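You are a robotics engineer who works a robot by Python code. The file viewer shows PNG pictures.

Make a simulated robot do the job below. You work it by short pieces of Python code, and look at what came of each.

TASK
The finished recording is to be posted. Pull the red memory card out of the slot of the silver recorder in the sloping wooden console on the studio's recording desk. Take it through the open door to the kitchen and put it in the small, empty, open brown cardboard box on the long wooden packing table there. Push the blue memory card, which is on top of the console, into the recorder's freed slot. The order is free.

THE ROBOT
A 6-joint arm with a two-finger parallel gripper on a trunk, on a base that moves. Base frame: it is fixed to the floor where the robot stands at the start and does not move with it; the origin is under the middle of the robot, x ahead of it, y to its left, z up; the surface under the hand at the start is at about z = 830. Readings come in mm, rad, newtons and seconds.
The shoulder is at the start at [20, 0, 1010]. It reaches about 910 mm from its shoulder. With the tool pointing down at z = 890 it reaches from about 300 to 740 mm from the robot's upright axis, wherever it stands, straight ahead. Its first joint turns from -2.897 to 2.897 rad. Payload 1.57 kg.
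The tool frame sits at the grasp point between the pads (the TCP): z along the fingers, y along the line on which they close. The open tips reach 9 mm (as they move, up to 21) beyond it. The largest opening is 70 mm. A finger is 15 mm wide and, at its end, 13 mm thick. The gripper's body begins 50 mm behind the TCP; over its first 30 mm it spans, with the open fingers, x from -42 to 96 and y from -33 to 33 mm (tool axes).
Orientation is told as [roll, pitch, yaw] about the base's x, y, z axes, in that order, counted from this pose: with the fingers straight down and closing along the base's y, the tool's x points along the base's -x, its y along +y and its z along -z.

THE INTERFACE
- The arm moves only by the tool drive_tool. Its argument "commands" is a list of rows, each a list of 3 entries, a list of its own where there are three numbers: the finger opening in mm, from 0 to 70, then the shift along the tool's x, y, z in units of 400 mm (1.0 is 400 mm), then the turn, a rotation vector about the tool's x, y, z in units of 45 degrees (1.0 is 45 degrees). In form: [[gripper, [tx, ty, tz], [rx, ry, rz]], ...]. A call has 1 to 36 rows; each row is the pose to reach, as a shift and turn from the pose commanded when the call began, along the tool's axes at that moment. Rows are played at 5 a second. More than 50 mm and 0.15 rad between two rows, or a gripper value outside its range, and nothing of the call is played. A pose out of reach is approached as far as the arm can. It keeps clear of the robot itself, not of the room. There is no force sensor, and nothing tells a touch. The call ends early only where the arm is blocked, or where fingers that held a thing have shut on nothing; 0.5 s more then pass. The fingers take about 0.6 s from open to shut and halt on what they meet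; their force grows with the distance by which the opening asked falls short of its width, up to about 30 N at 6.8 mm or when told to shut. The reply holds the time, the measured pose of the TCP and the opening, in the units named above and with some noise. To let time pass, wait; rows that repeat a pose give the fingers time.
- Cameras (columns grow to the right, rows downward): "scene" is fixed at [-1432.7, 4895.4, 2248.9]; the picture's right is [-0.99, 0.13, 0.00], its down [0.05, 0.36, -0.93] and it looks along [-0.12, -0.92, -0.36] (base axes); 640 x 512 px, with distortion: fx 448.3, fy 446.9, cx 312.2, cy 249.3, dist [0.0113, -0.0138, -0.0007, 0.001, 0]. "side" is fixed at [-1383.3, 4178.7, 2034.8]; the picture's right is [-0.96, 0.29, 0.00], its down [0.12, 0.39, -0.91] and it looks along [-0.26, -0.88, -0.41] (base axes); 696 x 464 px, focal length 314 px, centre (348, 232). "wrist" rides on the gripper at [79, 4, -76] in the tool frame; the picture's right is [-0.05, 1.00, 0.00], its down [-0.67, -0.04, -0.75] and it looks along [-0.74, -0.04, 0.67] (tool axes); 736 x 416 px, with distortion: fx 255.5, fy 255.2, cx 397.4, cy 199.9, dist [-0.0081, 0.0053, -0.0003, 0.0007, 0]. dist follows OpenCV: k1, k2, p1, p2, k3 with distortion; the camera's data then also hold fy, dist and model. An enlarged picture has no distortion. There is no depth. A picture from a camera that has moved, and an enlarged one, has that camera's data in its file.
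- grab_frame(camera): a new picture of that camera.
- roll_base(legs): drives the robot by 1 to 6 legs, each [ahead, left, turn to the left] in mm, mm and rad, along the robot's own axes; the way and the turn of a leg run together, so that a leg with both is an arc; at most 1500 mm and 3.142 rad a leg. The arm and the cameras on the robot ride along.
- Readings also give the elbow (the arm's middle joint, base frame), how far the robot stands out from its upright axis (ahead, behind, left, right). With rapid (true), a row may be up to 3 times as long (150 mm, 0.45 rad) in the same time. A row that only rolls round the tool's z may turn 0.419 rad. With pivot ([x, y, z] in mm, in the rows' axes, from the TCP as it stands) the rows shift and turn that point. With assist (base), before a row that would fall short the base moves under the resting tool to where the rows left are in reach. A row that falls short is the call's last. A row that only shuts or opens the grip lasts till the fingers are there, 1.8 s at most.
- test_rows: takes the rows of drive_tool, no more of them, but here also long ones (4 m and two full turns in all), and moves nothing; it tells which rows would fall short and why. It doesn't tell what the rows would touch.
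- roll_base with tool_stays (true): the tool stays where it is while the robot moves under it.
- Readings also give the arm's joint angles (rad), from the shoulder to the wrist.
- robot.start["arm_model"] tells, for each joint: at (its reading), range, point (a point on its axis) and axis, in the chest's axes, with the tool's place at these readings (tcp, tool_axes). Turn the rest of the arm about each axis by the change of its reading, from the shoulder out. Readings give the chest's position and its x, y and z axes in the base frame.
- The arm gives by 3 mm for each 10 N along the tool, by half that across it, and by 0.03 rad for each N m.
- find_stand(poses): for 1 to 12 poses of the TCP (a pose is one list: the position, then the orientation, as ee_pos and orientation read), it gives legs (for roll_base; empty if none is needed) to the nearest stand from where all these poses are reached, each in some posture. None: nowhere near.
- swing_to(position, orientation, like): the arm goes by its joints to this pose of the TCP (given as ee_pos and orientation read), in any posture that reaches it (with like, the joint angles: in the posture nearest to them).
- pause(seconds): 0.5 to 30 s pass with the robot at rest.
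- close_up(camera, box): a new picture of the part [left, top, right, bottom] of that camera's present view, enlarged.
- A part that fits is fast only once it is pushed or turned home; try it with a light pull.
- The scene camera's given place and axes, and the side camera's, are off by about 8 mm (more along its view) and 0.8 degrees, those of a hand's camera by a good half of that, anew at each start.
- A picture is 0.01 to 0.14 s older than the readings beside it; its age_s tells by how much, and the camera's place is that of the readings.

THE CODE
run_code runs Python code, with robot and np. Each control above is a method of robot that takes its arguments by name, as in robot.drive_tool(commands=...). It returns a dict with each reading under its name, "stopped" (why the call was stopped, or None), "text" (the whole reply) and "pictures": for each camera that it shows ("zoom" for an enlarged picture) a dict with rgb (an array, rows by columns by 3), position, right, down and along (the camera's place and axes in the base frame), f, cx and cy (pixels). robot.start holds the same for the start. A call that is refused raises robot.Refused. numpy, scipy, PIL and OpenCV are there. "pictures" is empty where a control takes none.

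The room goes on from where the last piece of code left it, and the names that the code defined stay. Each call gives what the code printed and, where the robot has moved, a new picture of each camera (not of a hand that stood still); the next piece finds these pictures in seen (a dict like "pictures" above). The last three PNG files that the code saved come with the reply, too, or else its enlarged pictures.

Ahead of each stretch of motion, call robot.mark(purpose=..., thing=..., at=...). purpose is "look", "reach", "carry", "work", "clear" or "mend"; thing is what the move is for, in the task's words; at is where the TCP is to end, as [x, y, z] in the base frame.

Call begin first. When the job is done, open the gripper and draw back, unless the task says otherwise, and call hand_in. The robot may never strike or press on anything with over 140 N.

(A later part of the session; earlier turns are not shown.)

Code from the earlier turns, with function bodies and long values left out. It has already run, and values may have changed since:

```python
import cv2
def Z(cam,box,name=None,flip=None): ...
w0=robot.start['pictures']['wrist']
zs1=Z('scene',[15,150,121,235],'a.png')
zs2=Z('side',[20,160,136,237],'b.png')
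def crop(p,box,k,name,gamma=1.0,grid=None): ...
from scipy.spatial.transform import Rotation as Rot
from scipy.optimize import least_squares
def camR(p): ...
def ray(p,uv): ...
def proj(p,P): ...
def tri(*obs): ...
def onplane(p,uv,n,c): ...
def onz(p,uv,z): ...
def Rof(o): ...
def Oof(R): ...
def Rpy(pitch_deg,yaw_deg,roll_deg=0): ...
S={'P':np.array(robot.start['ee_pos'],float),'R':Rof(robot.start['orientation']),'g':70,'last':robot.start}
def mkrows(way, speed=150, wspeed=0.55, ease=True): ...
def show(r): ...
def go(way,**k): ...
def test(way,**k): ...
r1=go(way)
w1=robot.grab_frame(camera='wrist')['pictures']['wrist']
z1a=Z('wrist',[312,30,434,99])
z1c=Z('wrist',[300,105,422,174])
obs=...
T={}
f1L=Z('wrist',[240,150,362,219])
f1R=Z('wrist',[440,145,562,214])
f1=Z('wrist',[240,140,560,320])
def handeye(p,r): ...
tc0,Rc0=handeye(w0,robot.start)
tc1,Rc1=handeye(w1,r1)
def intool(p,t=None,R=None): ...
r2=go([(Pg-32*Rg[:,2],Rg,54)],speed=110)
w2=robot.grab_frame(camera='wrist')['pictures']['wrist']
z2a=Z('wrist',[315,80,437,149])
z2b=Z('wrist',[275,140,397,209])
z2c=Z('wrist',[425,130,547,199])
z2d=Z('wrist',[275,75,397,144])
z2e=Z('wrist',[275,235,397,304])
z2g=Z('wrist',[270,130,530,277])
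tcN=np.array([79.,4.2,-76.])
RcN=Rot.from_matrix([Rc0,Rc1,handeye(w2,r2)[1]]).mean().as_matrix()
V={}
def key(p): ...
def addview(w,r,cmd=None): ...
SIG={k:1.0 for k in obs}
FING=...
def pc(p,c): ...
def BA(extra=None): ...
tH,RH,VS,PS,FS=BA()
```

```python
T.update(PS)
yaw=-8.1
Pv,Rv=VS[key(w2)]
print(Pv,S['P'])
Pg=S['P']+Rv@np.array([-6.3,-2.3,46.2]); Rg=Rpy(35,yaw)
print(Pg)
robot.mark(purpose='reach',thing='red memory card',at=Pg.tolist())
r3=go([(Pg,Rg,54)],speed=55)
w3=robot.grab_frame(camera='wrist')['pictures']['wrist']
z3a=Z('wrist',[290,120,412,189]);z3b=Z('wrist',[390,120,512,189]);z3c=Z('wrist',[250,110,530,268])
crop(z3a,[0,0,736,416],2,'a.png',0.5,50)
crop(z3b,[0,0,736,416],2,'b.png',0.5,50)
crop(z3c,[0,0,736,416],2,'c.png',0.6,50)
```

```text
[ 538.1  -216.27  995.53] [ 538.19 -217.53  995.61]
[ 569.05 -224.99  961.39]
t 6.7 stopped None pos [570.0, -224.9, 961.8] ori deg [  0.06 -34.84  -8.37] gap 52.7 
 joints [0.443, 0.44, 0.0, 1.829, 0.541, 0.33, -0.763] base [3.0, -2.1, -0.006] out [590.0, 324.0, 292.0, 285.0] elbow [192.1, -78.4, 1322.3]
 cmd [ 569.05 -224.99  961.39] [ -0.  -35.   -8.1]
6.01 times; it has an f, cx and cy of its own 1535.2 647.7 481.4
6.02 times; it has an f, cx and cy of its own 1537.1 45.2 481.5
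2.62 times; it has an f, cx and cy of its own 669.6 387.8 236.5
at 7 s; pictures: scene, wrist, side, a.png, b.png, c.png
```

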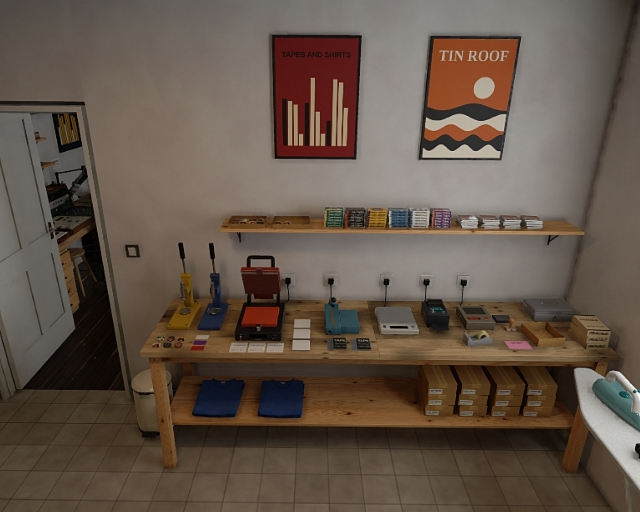

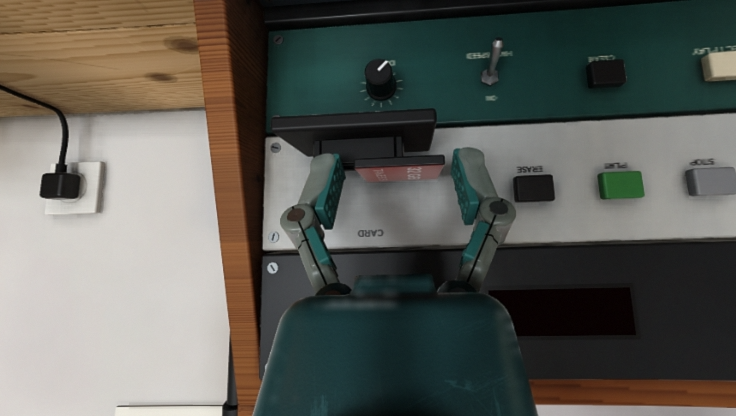

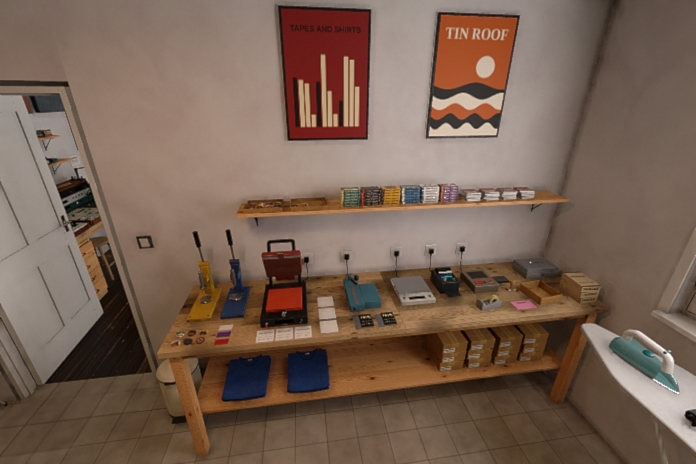

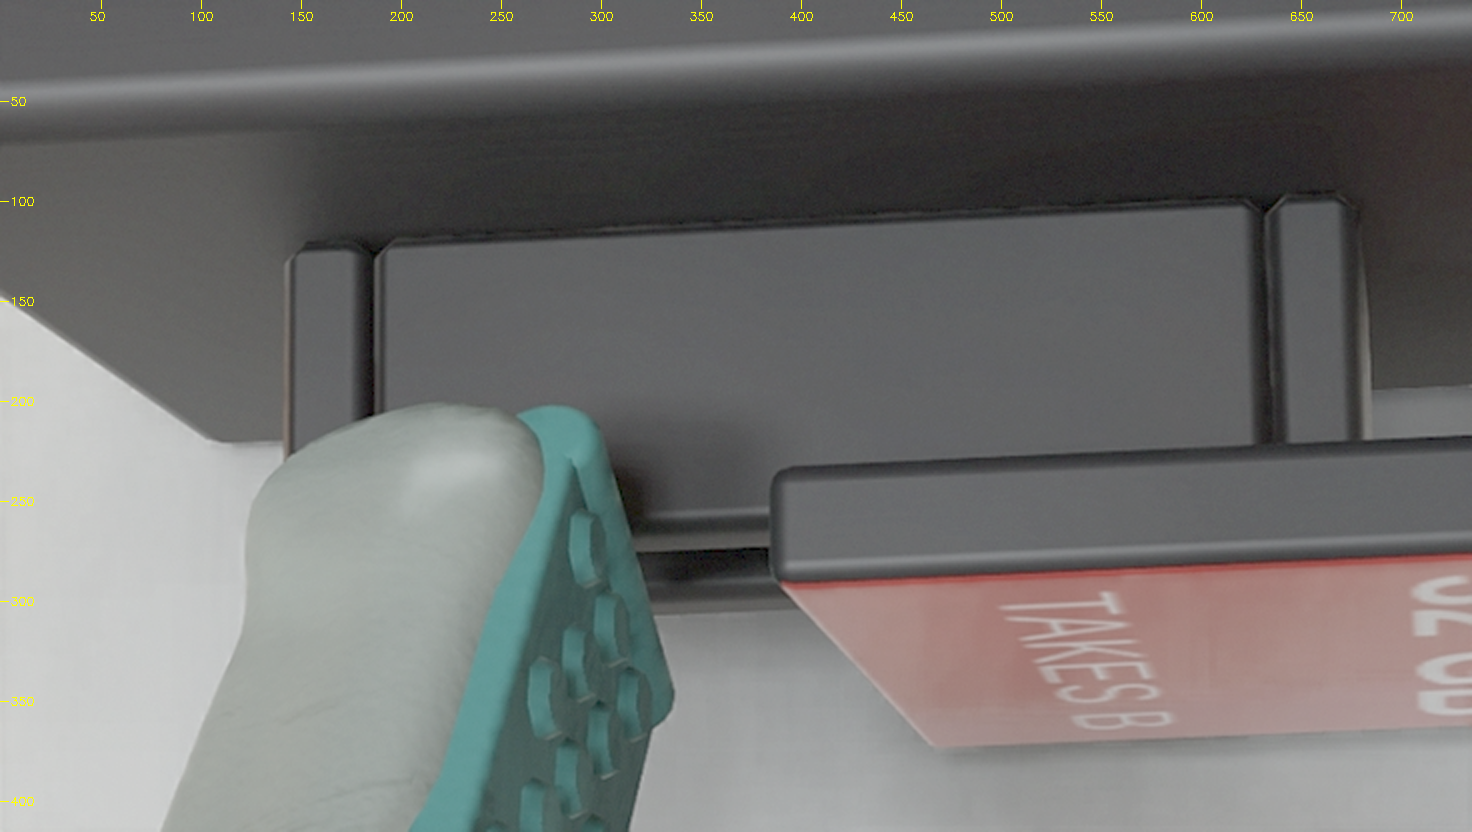

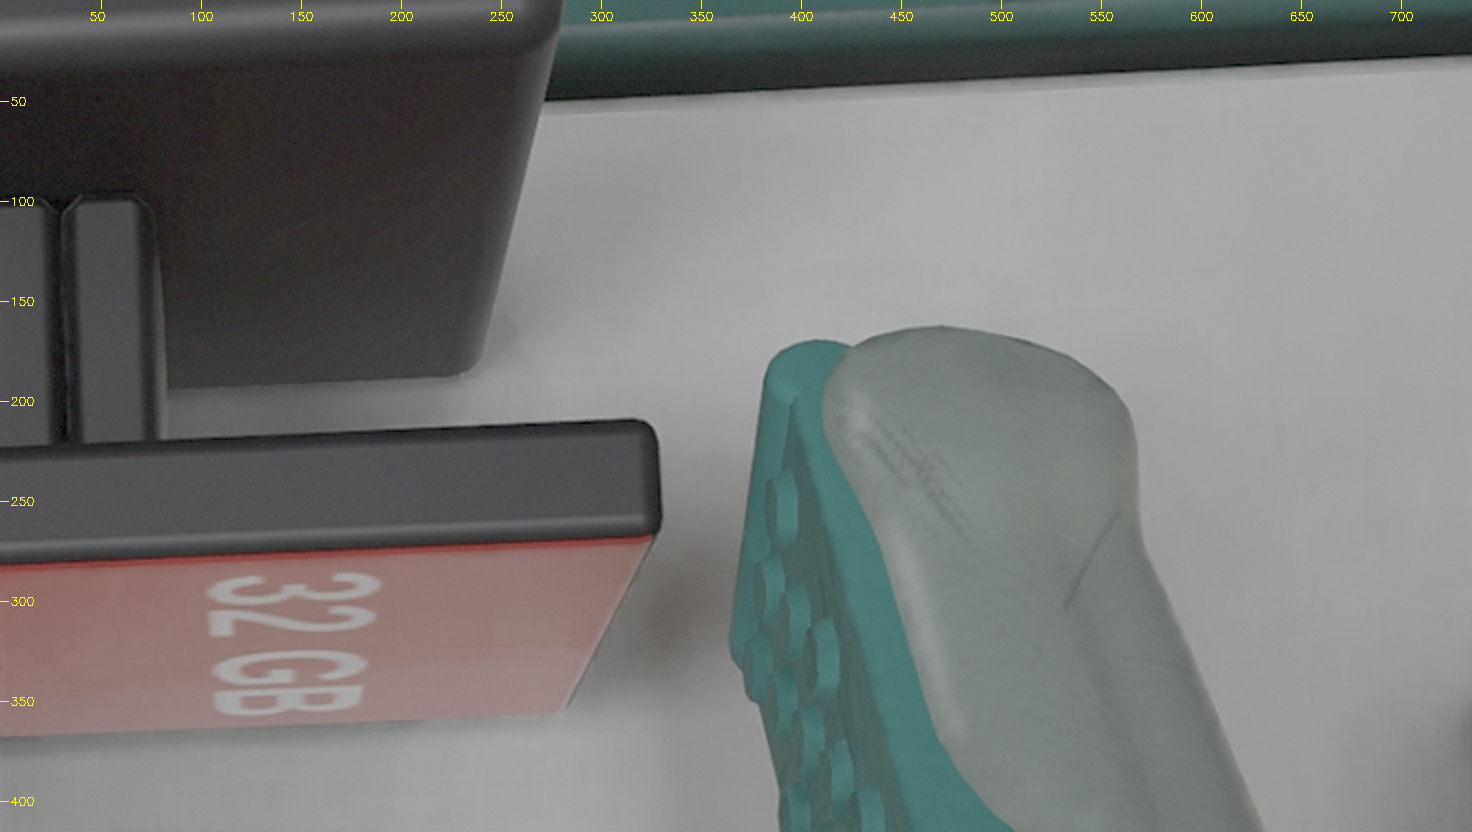

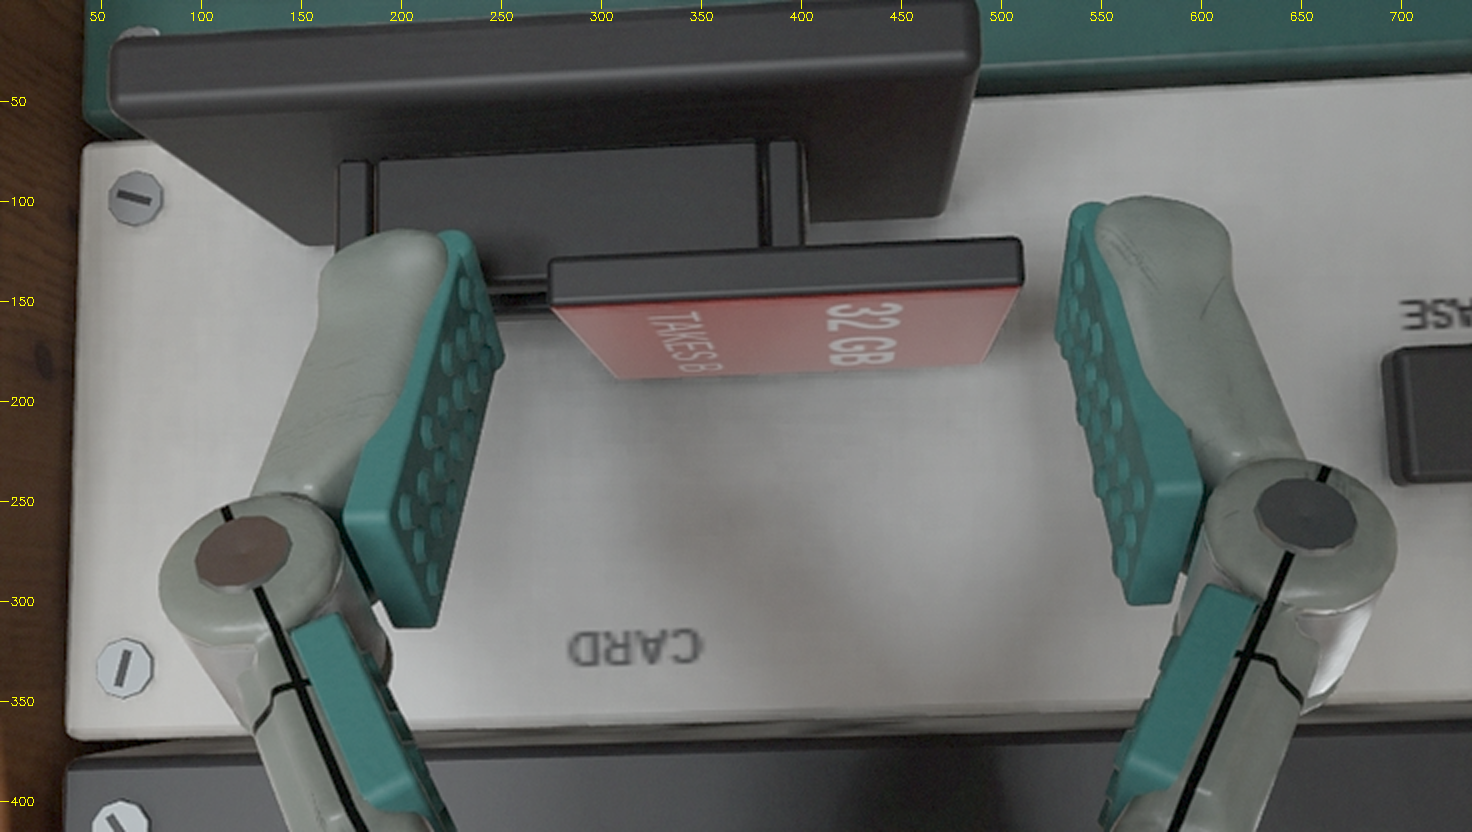

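```python
addview(w3,r3)
for k,o in {'c_mo':(z3a,(389.5,290.5)),'c_po':(z3b,(326,267)),'c_pp':(z3b,(280.5,356.5)),'c_mp':(z3a,(466.5,373)),
 'scr_sl':(z3c,(66.8,98.5)),'scr_su':(z3c,(61.3,333.8)),'CARD':(z3c,(318,323.5)),'sock_j_m':(z3a,(186.5,127)),'sock_j_p':(z3a,(631.5,104)),
 'sock_bot_mo':(z3a,(142,121)),'sock_bot_po':(z3a,(676,94))}.items(): obs[k].append(o)
tH,RH,VS,PS,FS=BA()
for k in PS: print(k,PS[k], VS[key(w3)][1].T@(PS[k]-VS[key(w3)][0]))
for k in FS: print(k,FS[k])
```

```text
view [array([ 567.89, -224.82,  963.34]), array([ 570. , -224.9,  961.8])] [  0.07 -34.78  -8.37] [  0.06 -34.84  -8.37]
cost 14.287198197652692 90 handeye [ 2.55  0.51 -2.93] [-0.68 -0.02  0.12]
 view (np.float64(299.3), np.float64(-126.9), np.float64(1367.3)) [ 0.24 -0.28  0.16] [-0.04 -0.05  0.01]
 view (np.float64(362.7), np.float64(-182.7), np.float64(1098.9)) [-0.08 -0.46 -0.08] [ 0.   -0.01  0.01]
 view (np.float64(431.7), np.float64(-195.9), np.float64(1012.1)) [-0.05  0.37  0.07] [ 0.02  0.01 -0.  ]
 view (np.float64(461.4), np.float64(-205.0), np.float64(980.7)) [-0.11  0.36 -0.15] [-0.04  0.01 -0.05]
c_mo [ 570.72 -244.77  951.72] [  2.15 -19.78  11.54]
c_po [ 576.45 -203.3   951.77] [ 2.43 22.08 11.28]
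c_pp [ 611.02 -208.17  951.98] [-26.35  22.31  31.04]
c_mp [ 605.11 -249.53  951.93] [-26.48 -19.47  31.18]
scr_gu [ 602.24 -310.44  906.61] [ -5.57 -80.16  71.83]
scr_sl [ 602.44 -310.69  925.38] [-16.48 -80.37  56.55]
scr_su [ 602.36 -310.75  983.32] [-49.49 -80.44   8.93]
scr_bl [ 602.33 -310.87 1002.27] [-60.3  -80.56  -6.63]
tog [ 591.82 -238.28 1021.  ] [-53.75 -10.28 -33.98]
sock_top_mo [ 577.   -269.37  946.45] [ -2.89 -43.2   21.45]
sock_top_mp [ 592.12 -271.37  946.68] [-15.54 -42.98  29.97]
sock_bot_mo [ 577.47 -269.69  933.13] [  4.29 -43.45  32.68]
plate_top_mo [ 561.91 -283.1   932.28] [ 15.81 -58.99  25.71]
plate_top_po [ 573.46 -206.29  931.5 ] [16.07 18.69 26.48]
CARD [ 611.74 -250.06  982.8 ] [-49.55 -19.03   9.62]
led [ 607.82 -275.98 1031.27] [-77.13 -45.24 -30.25]
nut [ 610.37 -240.84 1036.82] [-78.16 -10.11 -36.28]
sock_bot_po [ 584.32 -223.67  933.  ] [ 4.31  3.08 32.83]
sock_j_m [ 578.22 -265.93  933.81] [  3.74 -39.62  32.24]
sock_j_p [ 583.77 -227.53  933.72] [ 3.88 -0.82 32.25]
near70 [ 7.28 35.56  6.78]
far70 [-7.36 35.52  6.89]
kn70 [  8.56  45.55 -27.06]
bn70 [  6.96  36.5  -23.06]
bf70 [ -7.22  36.46 -22.94]
near53 [ 7.56 27.07 12.9 ]
far53 [-7.27 27.05 13.58]
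kn53 [  8.55  37.19 -20.46]
bn53 [  6.97  27.86 -16.32]
bf53 [ -7.01  27.87 -16.58]
palm [ 15.8   10.53 -48.63]
at 7 s; pictures: none, as the robot has not moved
```

```python
def grip(gs):
    r=robot.drive_tool(commands=[[float(g),[0,0,0],[0,0,0]] for g in gs]); S['g']=gs[-1]; S['last']=r; show(r); return r
r=grip([47,43,36.5])
z4=Z('wrist',[250,110,530,268]);crop(z4,[0,0,736,416],2,'a.png',0.6,50)
```

```text
t 7.9 stopped None pos [569.7, -224.8, 961.7] ori deg [  0.   -34.95  -8.42] gap 43.2 
 joints [0.443, 0.438, 0.0, 1.833, 0.557, 0.325, -0.778] base [3.0, -2.1, -0.006] out [590.0, 324.0, 292.0, 285.0] elbow [192.1, -78.4, 1322.3]
2.62 times; it has an f, cx and cy of its own 669.6 387.8 236.5
at 8 s; pictures: scene, wrist, side, a.png
```

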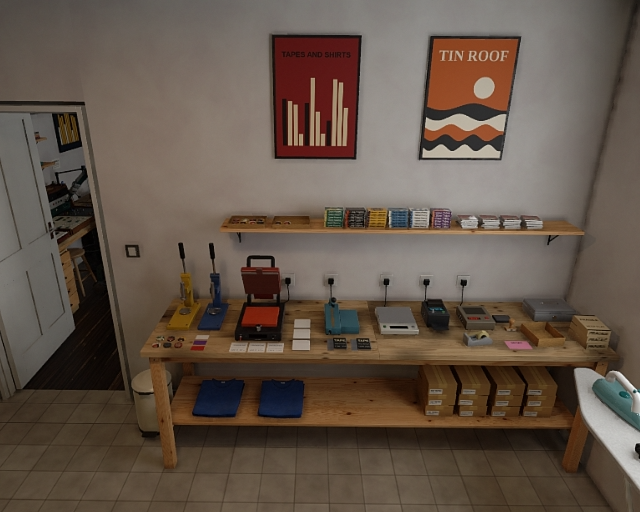

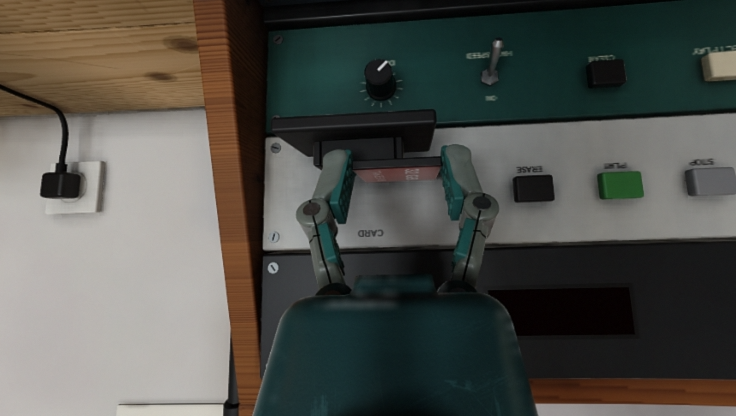

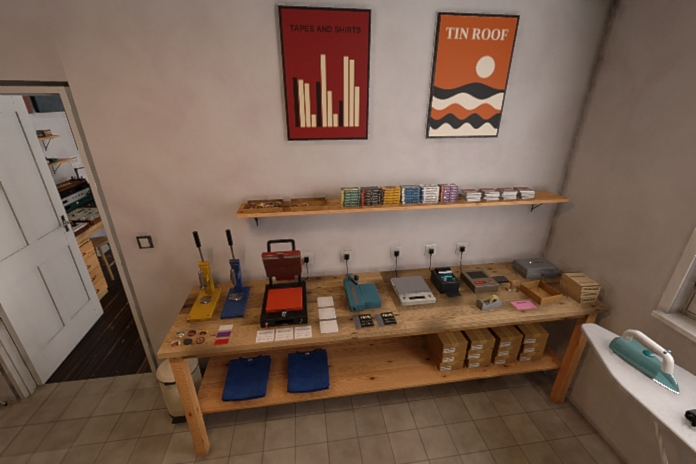

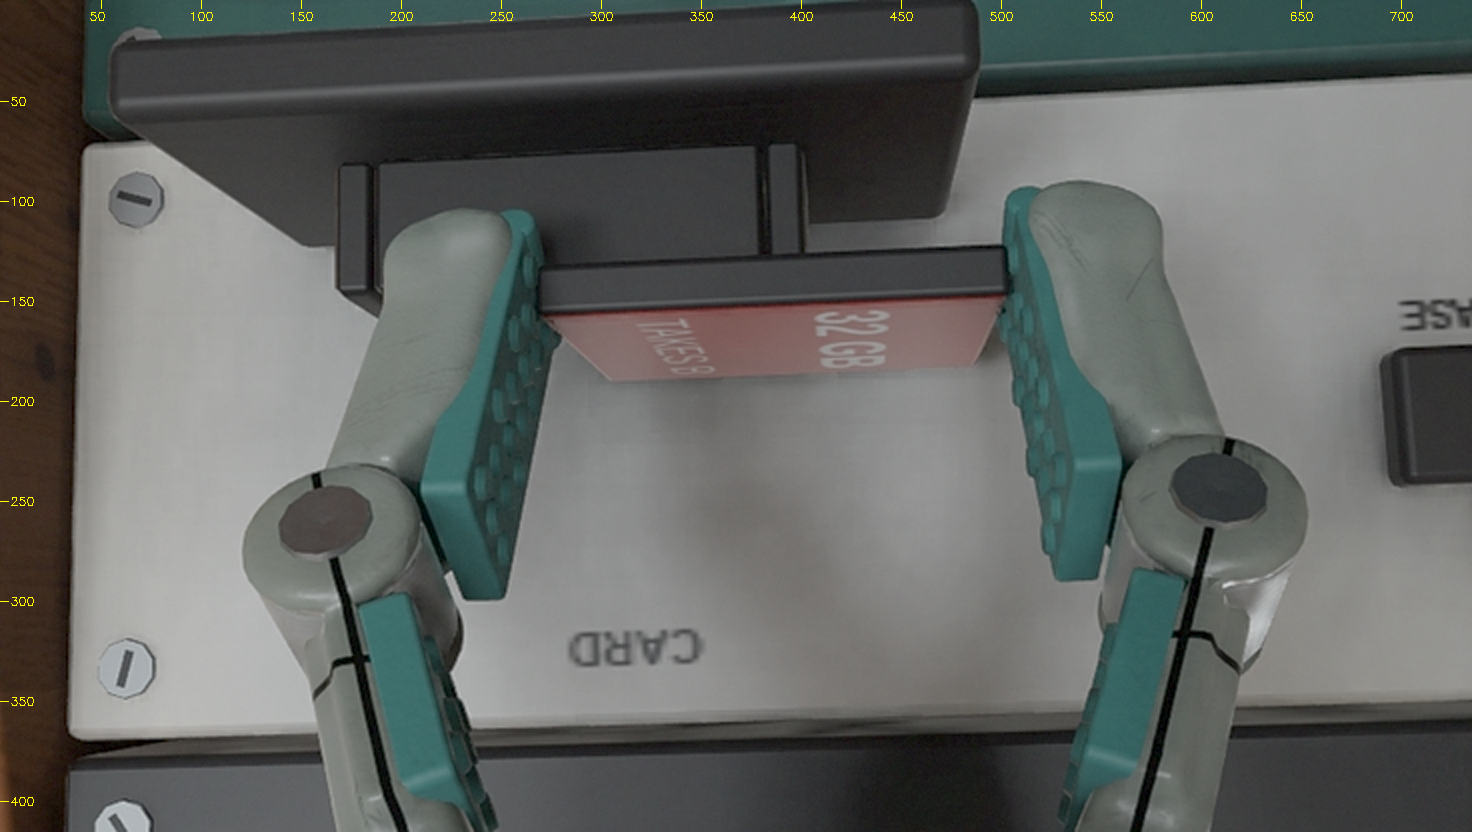

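```python
sc=robot.grab_frame(camera='scene')['pictures']['scene']; sd=robot.grab_frame(camera='side')['pictures']['side']
ds=Z('scene',[0,240,220,416]); dd=Z('side',[0,230,270,410])
crop(ds,[0,0,640,512],2,'a.png',0.55,50)
crop(dd,[0,0,696,464],2,'b.png',0.6,50)
crop(sd,[0,0,696,464],2,'c.png',0.7,50)
```

```text
2.89 times; it has an f, cx and cy of its own 1297.8 905.9 26.9
2.58 times; it has an f, cx and cy of its own 810.2 897.1 5.2
at 8 s; pictures: a.png, b.png, c.png
```

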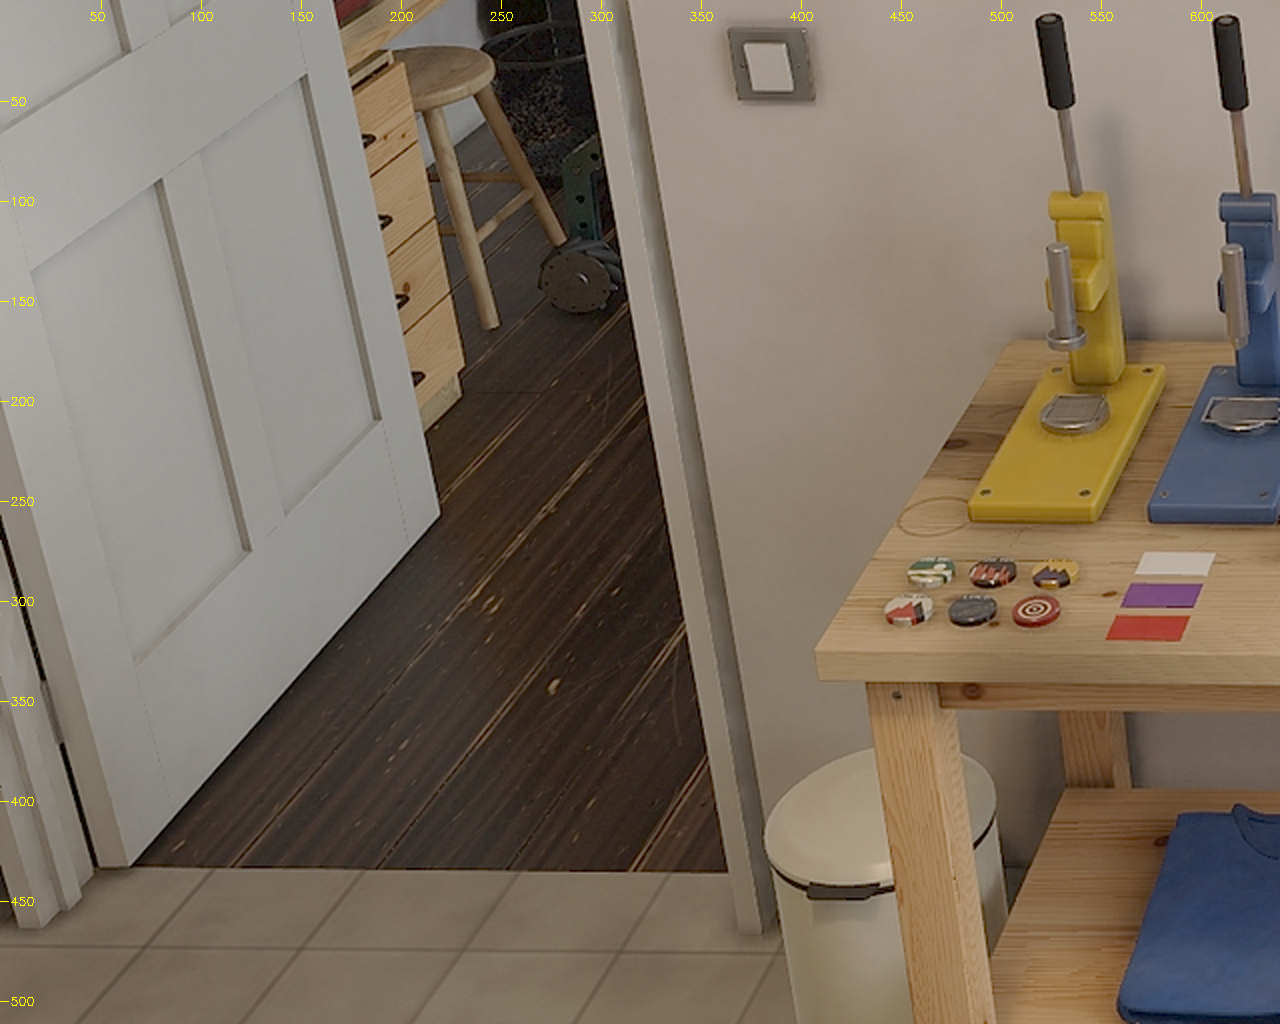

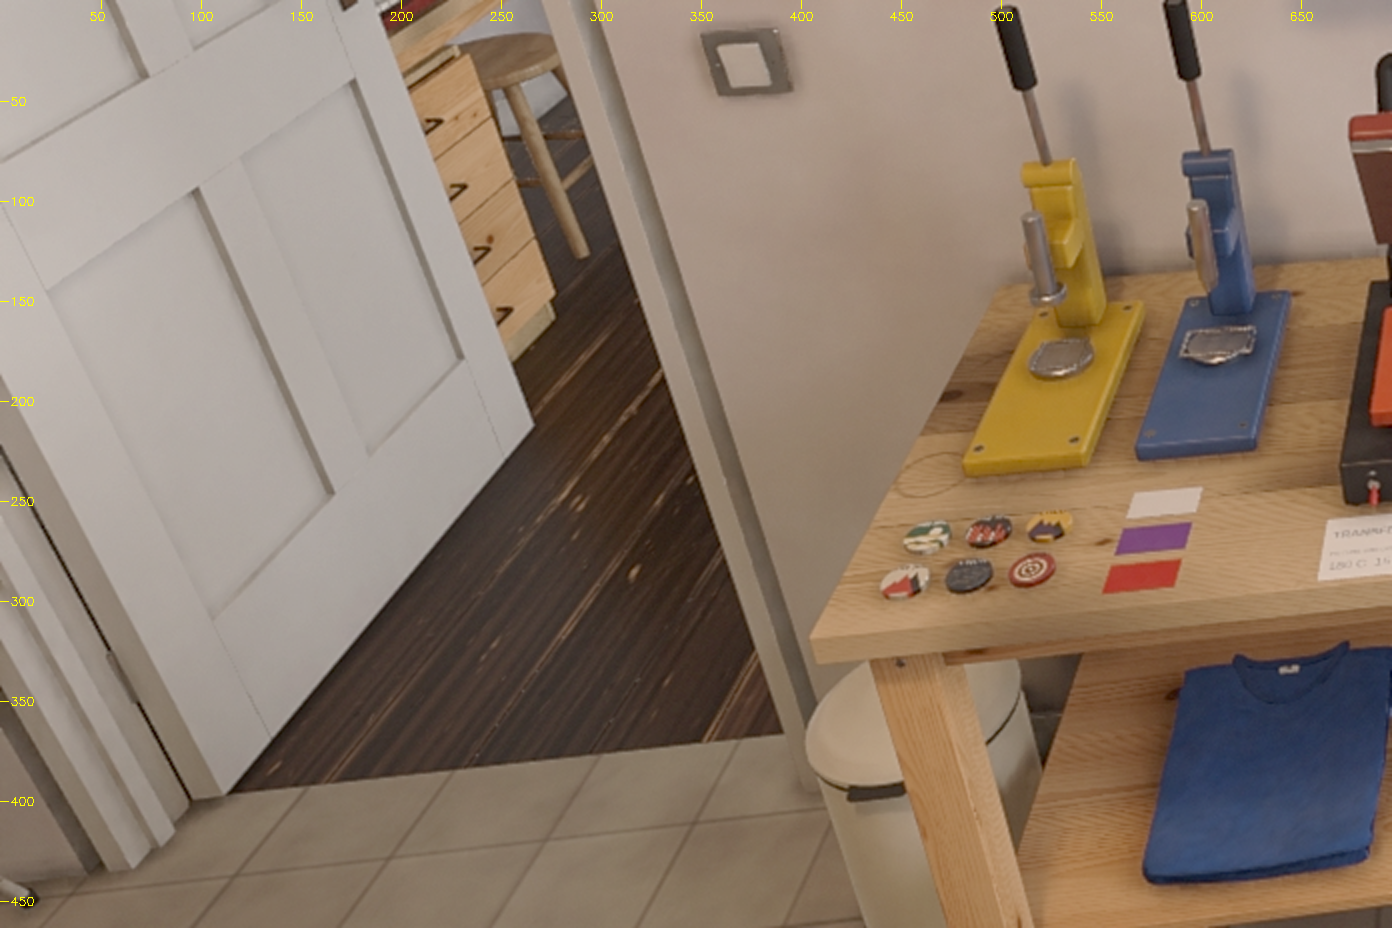

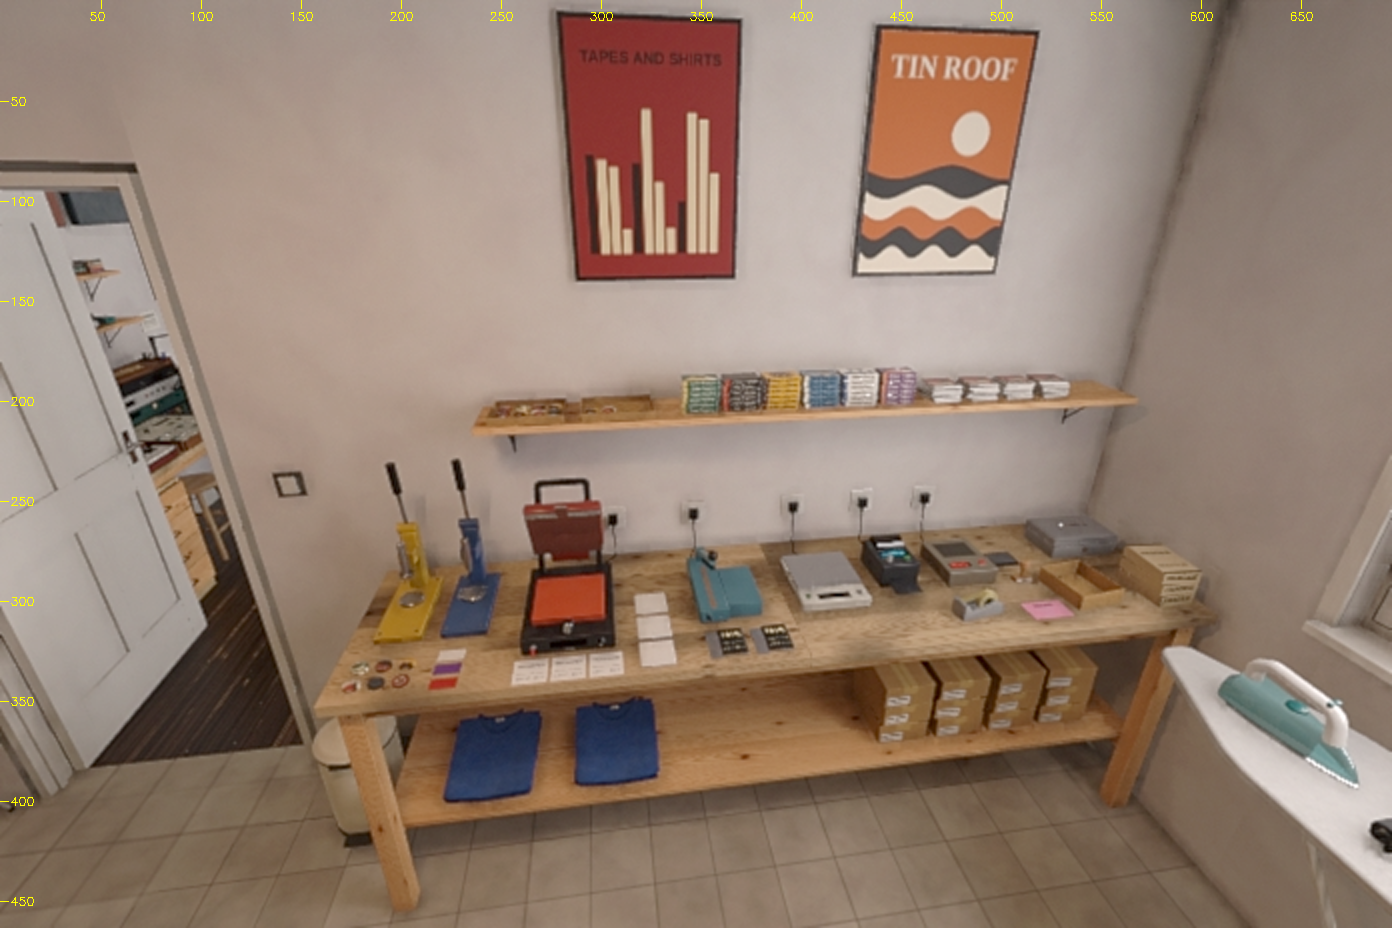

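```python
es=Z('scene',[400,290,640,482]); ed=Z('side',[426,250,696,430]); bd=Z('side',[490,255,606,332])
crop(es,[0,0,640,512],2,'a.png',0.6,50)
crop(ed,[0,0,696,464],2,'b.png',0.7,50)
crop(sc,[0,0,640,512],2,'c.png',0.6,50)
```

```text
2.66 times; it has an f, cx and cy of its own 1191.2 -231.1 -108.4
2.58 times; it has an f, cx and cy of its own 810.2 -201.1 -46.4
6.00 times; it has an f, cx and cy of its own 1885.8 -852.0 -137.0
at 8 s; pictures: a.png, b.png, c.png
```

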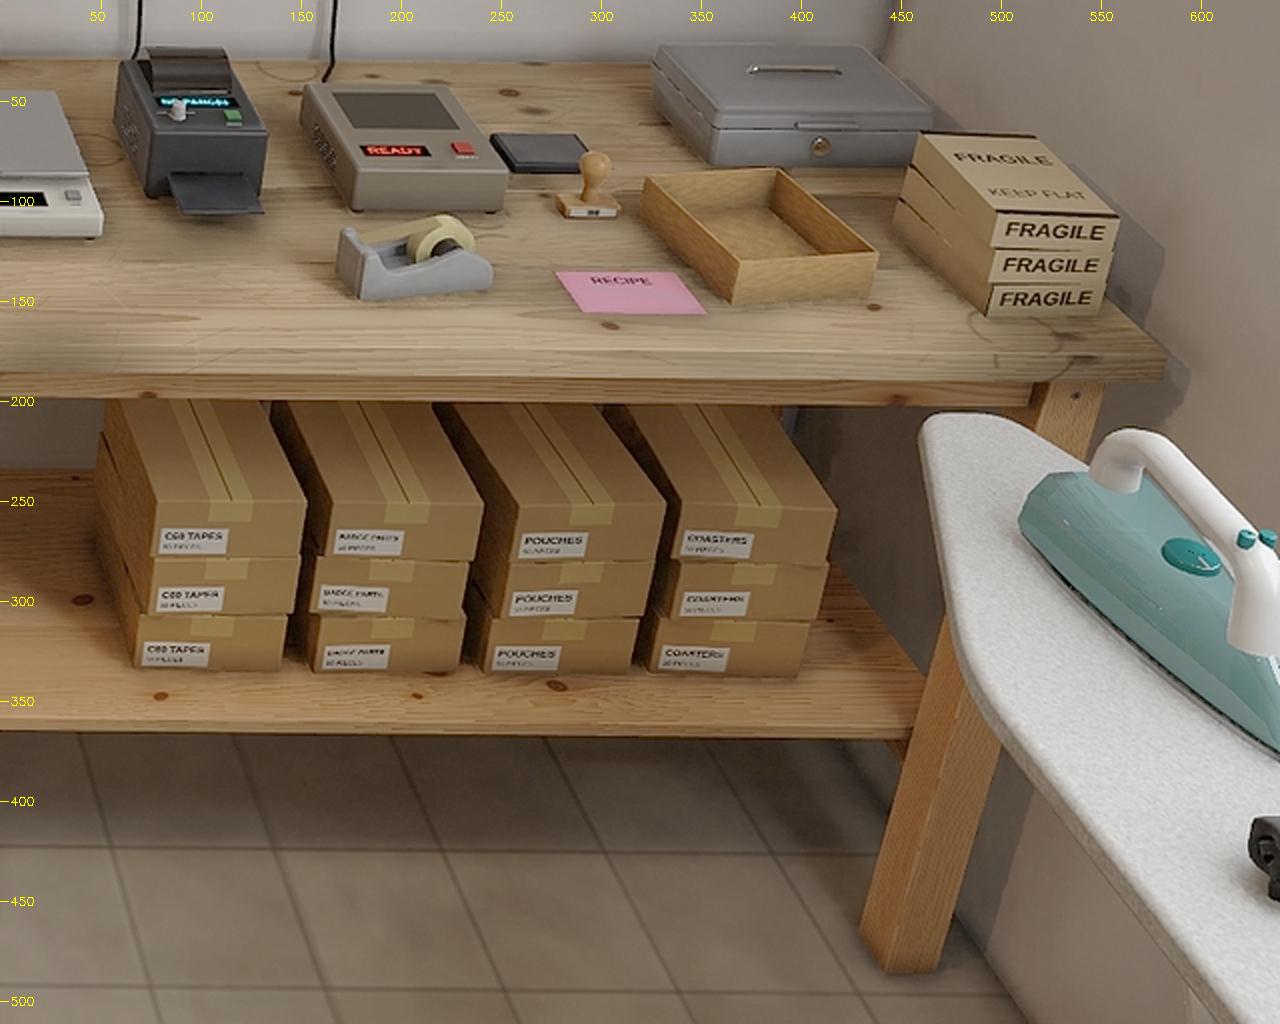

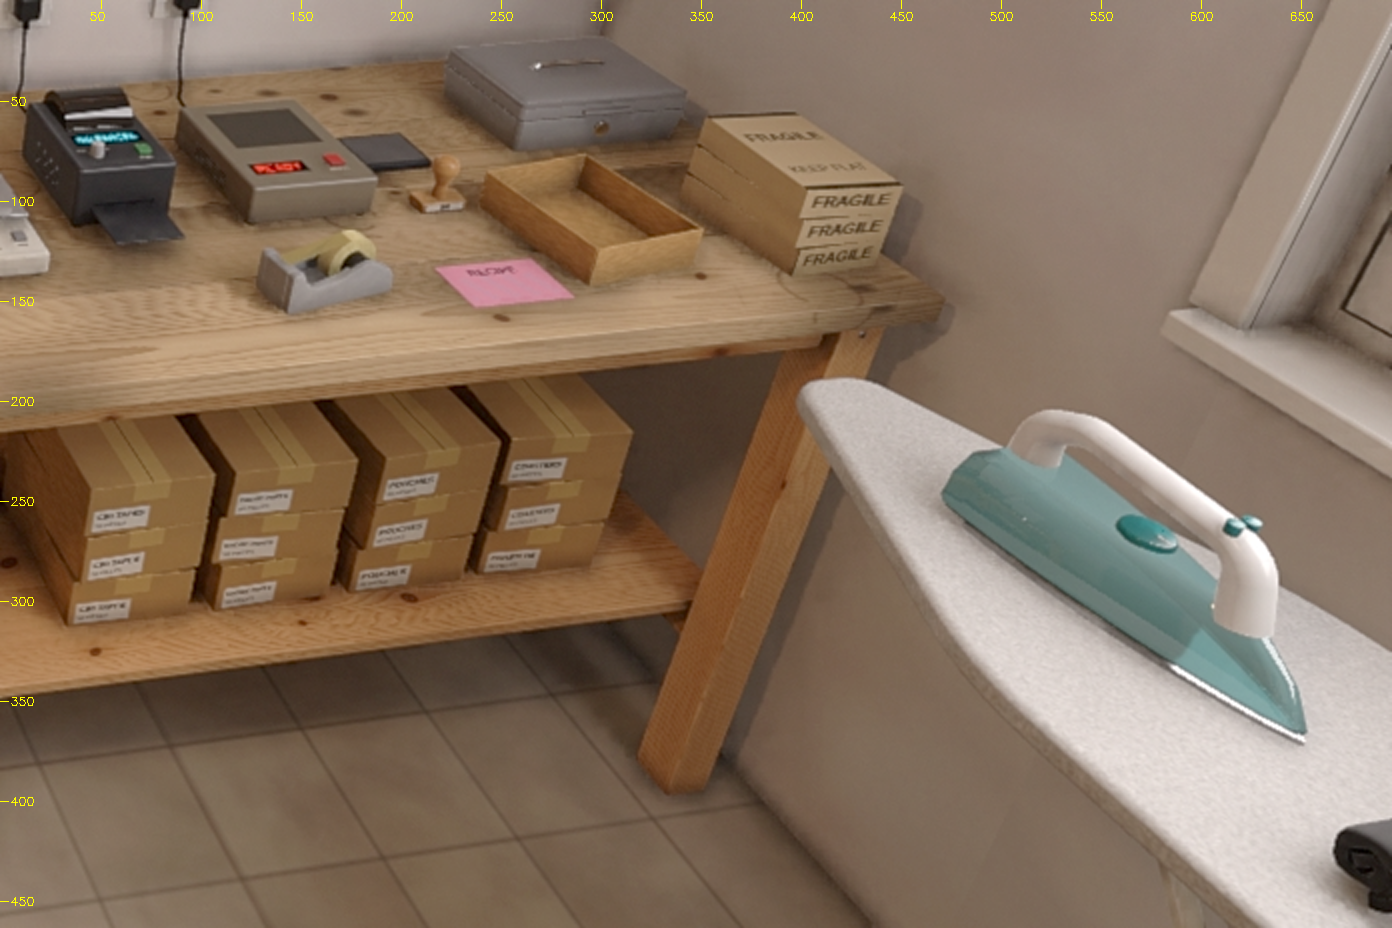

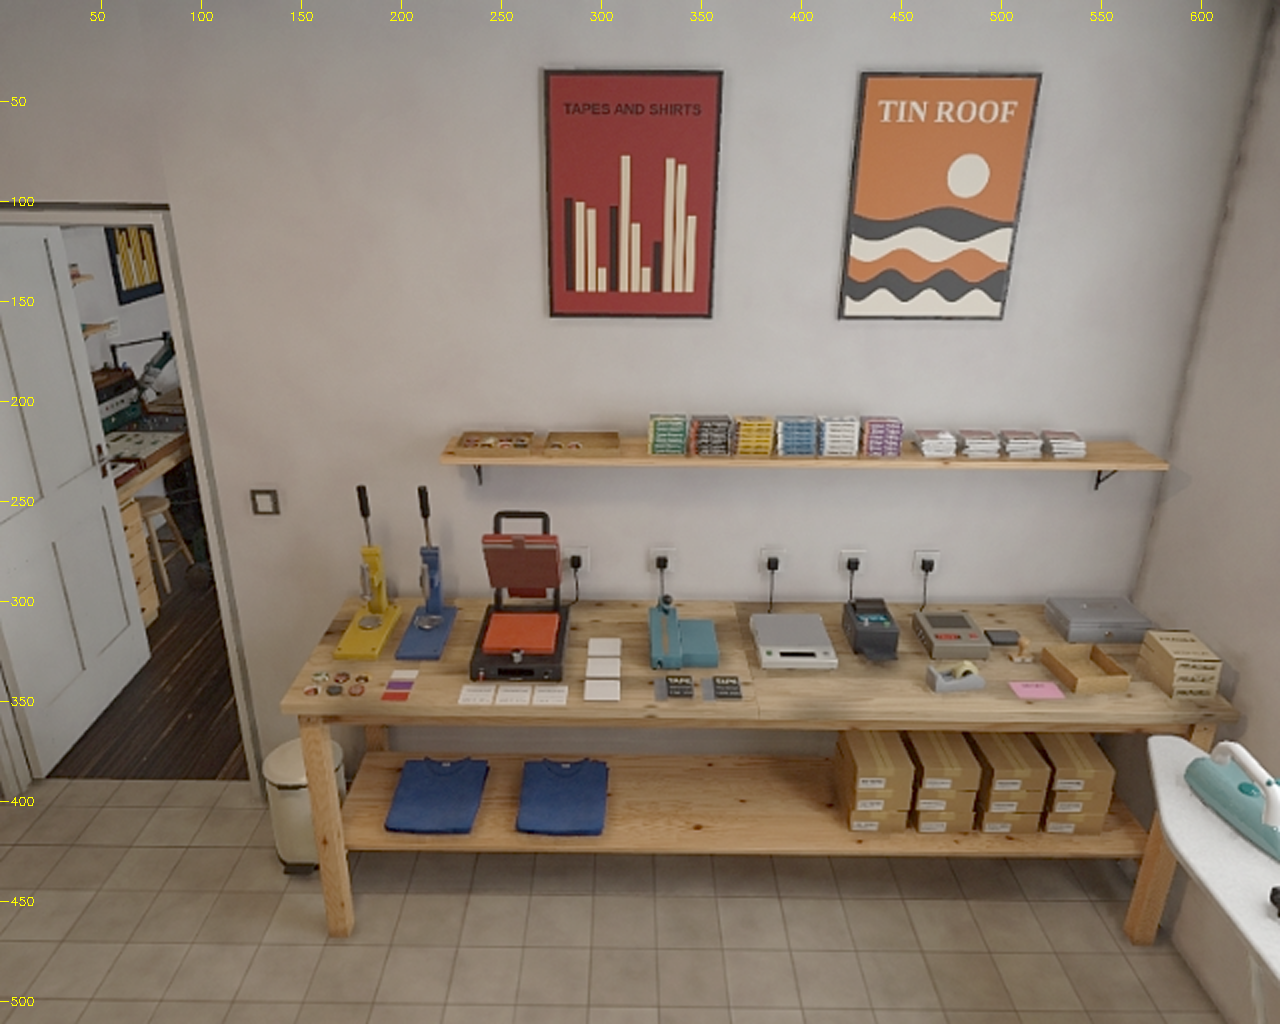

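```python
YAW=np.radians(-8.05); RM=Rot.from_euler('z',YAW).as_matrix()
room=lambda P:RM.T@np.array(P,float); base=lambda Q:RM@np.array(Q,float)
K={ # name: (scene obs, side obs, floor?)
'leaf_free':((ds,(220,257)),(dd,(267,213)),8),'leaf_hinge':((ds,(66,433)),(dd,(112.5,397.5)),8),
'jambL_k':((ds,(20,463)),(dd,(66,434)),0),'jambR_floor':((ds,(364,436)),(dd,(391,366)),None),
'stool':((ds,(245,164)),(dd,(291,129)),0),'knot':((ds,(276.5,342.5)),(dd,(317,286)),0),
'switch':((ds,(384,33)),(dd,(372,32)),None),'tableFL':((ds,(407,325)),(dd,(405,319)),None),'tableBL':((ds,(504,170)),(dd,(498,143)),None),
'badge':((ds,(518,304.5)),(dd,(515.5,284)),None),'tableFR':((es,(583,175)),(ed,(472,149)),None),'legR':((es,(443,486)),(ed,(334,397.5)),0),
'legL':((sc,(164.5,468)),(sd,(196,455.5)),0),
'box1':((es,(322,87.5)),(ed,(242,86.5)),None),'box2':((es,(388.5,84)),(ed,(292.5,76.5)),None),'box3':((es,(439,126.5)),(ed,(351,114.5)),None),'box4':((es,(369.5,130)),(ed,(298.5,125.5)),None),
'lock':((es,(410,73)),(ed,(300.5,63.5)),None),'pink':((es,(353,156.5)),(ed,(287,148)),None),'frag':((es,(498,105.5)),(ed,(403,93)),None),
'board_tip':((es,(477,206)),(ed,(415,188.5)),None),'irondial':((es,(595,277)),(ed,(573,265)),None),'ironbtn':((es,(623,268)),(ed,(617,262)),None),
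'p1':((sc,(272,34)),(sd,(278,5.5)),None),'p2':((sc,(520.5,36)),(sd,(519,15.5)),None),'p3':((sc,(501,160)),(sd,(497.5,137)),None),'p4':((sc,(274.5,158.5)),(sd,(287,140)),None),
'doortop':((sc,(84.5,103.5)),(sd,(68,85)),None),'shelfL':((sc,(220.5,229)),(sd,(236,215)),None),'shelfR':((sc,(584,232)),(sd,(568.5,199)),None),
}
K.pop('jambR_floor')
KN=[(PS['c_pp'],(297.5,300),(391,200)),(PS['c_po'],(315,300.5),(411,200.5)),(PS['tog'],(306,257),(396,160)),(PS['scr_su'],(319,269),(413,170.5))]
def adj(p,x):
    q=dict(p);q['position']=p['position']+x[:3];q['right'],q['down'],q['along']=(Rot.from_rotvec(x[3:6]/100).as_matrix()@camR(p)).T;return q
kk=list(K)
def resK(x):
    r=[x[:3]/8,x[3:6]/1.,x[6:9]/8,x[9:12]/1.];Q={}
    for i,k in enumerate(kk):
        P=x[12+3*i:15+3*i];a,b,fl=K[k];Q[k]=room(P)
        r+=[(proj(adj(a[0],x[:6]),P)-a[1])/0.8,(proj(adj(b[0],x[6:12]),P)-b[1])/0.8]
        if fl is not None: r.append([(P[2]-fl)/3])
    for P,a,b in KN: r+=[(proj(adj(zs1,x[:6]),P)-a)/2,(proj(adj(zs2,x[6:12]),P)-b)/2]
    r.append([(Q['tableFL'][2]-Q['tableFR'][2])/2,(Q['tableFL'][2]-Q['tableBL'][2])/2,(Q['pink'][2]-Q['tableFR'][2])/2,(Q['p1'][1]-Q['p3'][1])/2,(Q['p2'][1]-Q['p4'][1])/2,(Q['tableFL'][1]-Q['tableFR'][1])/8]+[(Q['box1'][2]-Q['box%d'%i][2]) for i in (2,3,4)])
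    return np.concatenate(r)
x0=np.concatenate([np.zeros(12)]+[tri(K[k][0],K[k][1])[0] for k in kk])
s=least_squares(resK,x0,loss='soft_l1',f_scale=2); XK=s.x
print(s.cost,XK[:12])
KP={k:XK[12+3*i:15+3*i] for i,k in enumerate(kk)}
for k in kk: print(k,KP[k].round(),room(KP[k]).round())
SC=lambda p:adj(p,XK[:6]); SD=lambda p:adj(p,XK[6:12])
for n,p,uv in (('jambR k',SC(ds),(369,467)),('jambR k2',SC(ds),(381,468)),('drawer',SC(ds),(231,196)),('wheel',SC(ds),(290,156)),('bin',SC(sc),(150,437)),('thingL',SD(dd),(16,452)),('stopL',SC(ds),(40,450)),('wallR',SC(es),(500,490)),('wallR',SD(ed),(420,445))): print(n,room(onz(p,uv,0)).round())
zb=KP['board_tip'][2]
for uv in ((398,200),(430,255),(475,325),(550,400),(630,460),(640,295),(695,327)): print('board',room(onz(SD(ed),uv,zb)).round())
```

```text
12.278967108368217 [-4.62  7.49 -2.16  0.18  0.52 -0.17  4.3  -8.76  1.54 -0.42  0.13  0.24]
leaf_free [266. 980.   8.] [ 126. 1008.    8.]
leaf_hinge [ 358. 1850.    8.] [  96. 1882.    8.]
jambL_k [ 425. 1949.    0.] [ 148. 1990.    0.]
stool [410. 287.  -0.] [366. 341.  -0.]
knot [ -57. 1484.   -0.] [-264. 1461.   -0.]
switch [-660. 2106. 1188.] [-948. 1993. 1188.]
tableFL [-807. 2766.  860.] [-1186.  2626.   860.]
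tableBL [-890. 2158.  860.] [-1183.  2012.   860.]
badge [-1001.  2734.   867.] [-1374.  2567.   867.]
tableFR [-3331.  3126.   860.] [-3736.  2628.   860.]
legR [-3252.  3086.     0.] [-3652.  2600.     0.]
legL [-830. 2735.    0.] [-1205.  2592.     0.]
box1 [-2948.  2816.   908.] [-3313.  2376.   908.]
box2 [-3105.  2818.   908.] [-3469.  2355.   908.]
box3 [-3103.  2991.   908.] [-3491.  2527.   908.]
box4 [-2949.  2988.   908.] [-3338.  2546.   908.]
lock [-3207.  2750.   889.] [-3561.  2273.   889.]
pink [-2913.  3004.   860.] [-3305.  2566.   860.]
frag [-3189.  3031.   976.] [-3582.  2555.   976.]
board_tip [-3021.  3223.   888.] [-3443.  2768.   888.]
irondial [-2999.  3512.   959.] [-3461.  3057.   959.]
ironbtn [-2983.  3566.  1021.] [-3453.  3113.  1021.]
p1 [-1581.  2245.  2447.] [-1879.  2001.  2447.]
p2 [-2895.  2424.  2443.] [-3206.  1994.  2443.]
p3 [-2894.  2431.  1785.] [-3205.  2001.  1785.]
p4 [-1577.  2237.  1788.] [-1875.  1994.  1788.]
doortop [-505. 2050. 2083.] [-787. 1959. 2083.]
shelfL [-1243.  2365.  1402.] [-1562.  2168.  1402.]
shelfR [-3316.  2693.  1410.] [-3661.  2202.  1410.]
jambR k [-743. 1993.    0.]
jambR k2 [-775. 1996.    0.]
drawer [299. 587.   0.]
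wheel [229. 273.   0.]
bin [-1034.  2343.     0.]
thingL [ 240. 2034.    0.]
stopL [ 129. 1939.    0.]
wallR [-3777.  2610.     0.]
wallR [-3773.  2758.     0.]
board [-3381.  2791.   888.]
board [-3316.  2938.   888.]
board [-3254.  3093.   888.]
board [-3241.  3236.   888.]
board [-3261.  3336.   888.]
board [-3607.  3079.   888.]
board [-3624.  3152.   888.]
at 8 s; pictures: none, as the robot has not moved
```

```python
Q=room(S['P']); print(Q)
Pe=base(Q+[-70,0,100])
robot.mark(purpose='work',thing='red memory card',at=Pe.tolist())
r5=go([(base(Q+[-5,0,12]),Rg,S['g']),(base(Q+[-30,0,40]),Rg,S['g']),(Pe,Rpy(25,yaw),S['g'])],speed=90)
w5=robot.grab_frame(camera='wrist')['pictures']['wrist']
u=proj(w5,[588,-248,945]);print(u)
z5=Z('wrist',[int(u[0]-61),int(u[1]-38),int(u[0]+61),int(u[1]+31)]);crop(z5,[0,0,736,416],2,'a.png',0.45,50)
```

```text
[ 594.95 -143.09  961.39]
t 10.2 stopped None pos [499.6, -214.0, 1061.8] ori deg [ -0.11 -24.92  -8.42] gap 43.2 
 joints [0.469, 0.199, 0.0, 1.82, 0.201, 0.717, -0.445] base [3.0, -2.1, -0.006] out [519.0, 325.0, 292.0, 285.0] elbow [115.3, -48.2, 1358.9]
 cmd [ 499.74 -215.19 1061.39] [  0.  -25.   -8.1]
[378.09 103.67]
5.99 times; it has an f, cx and cy of its own 1531.4 485.0 811.3
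at 10 s; pictures: scene, wrist, side, a.png
```

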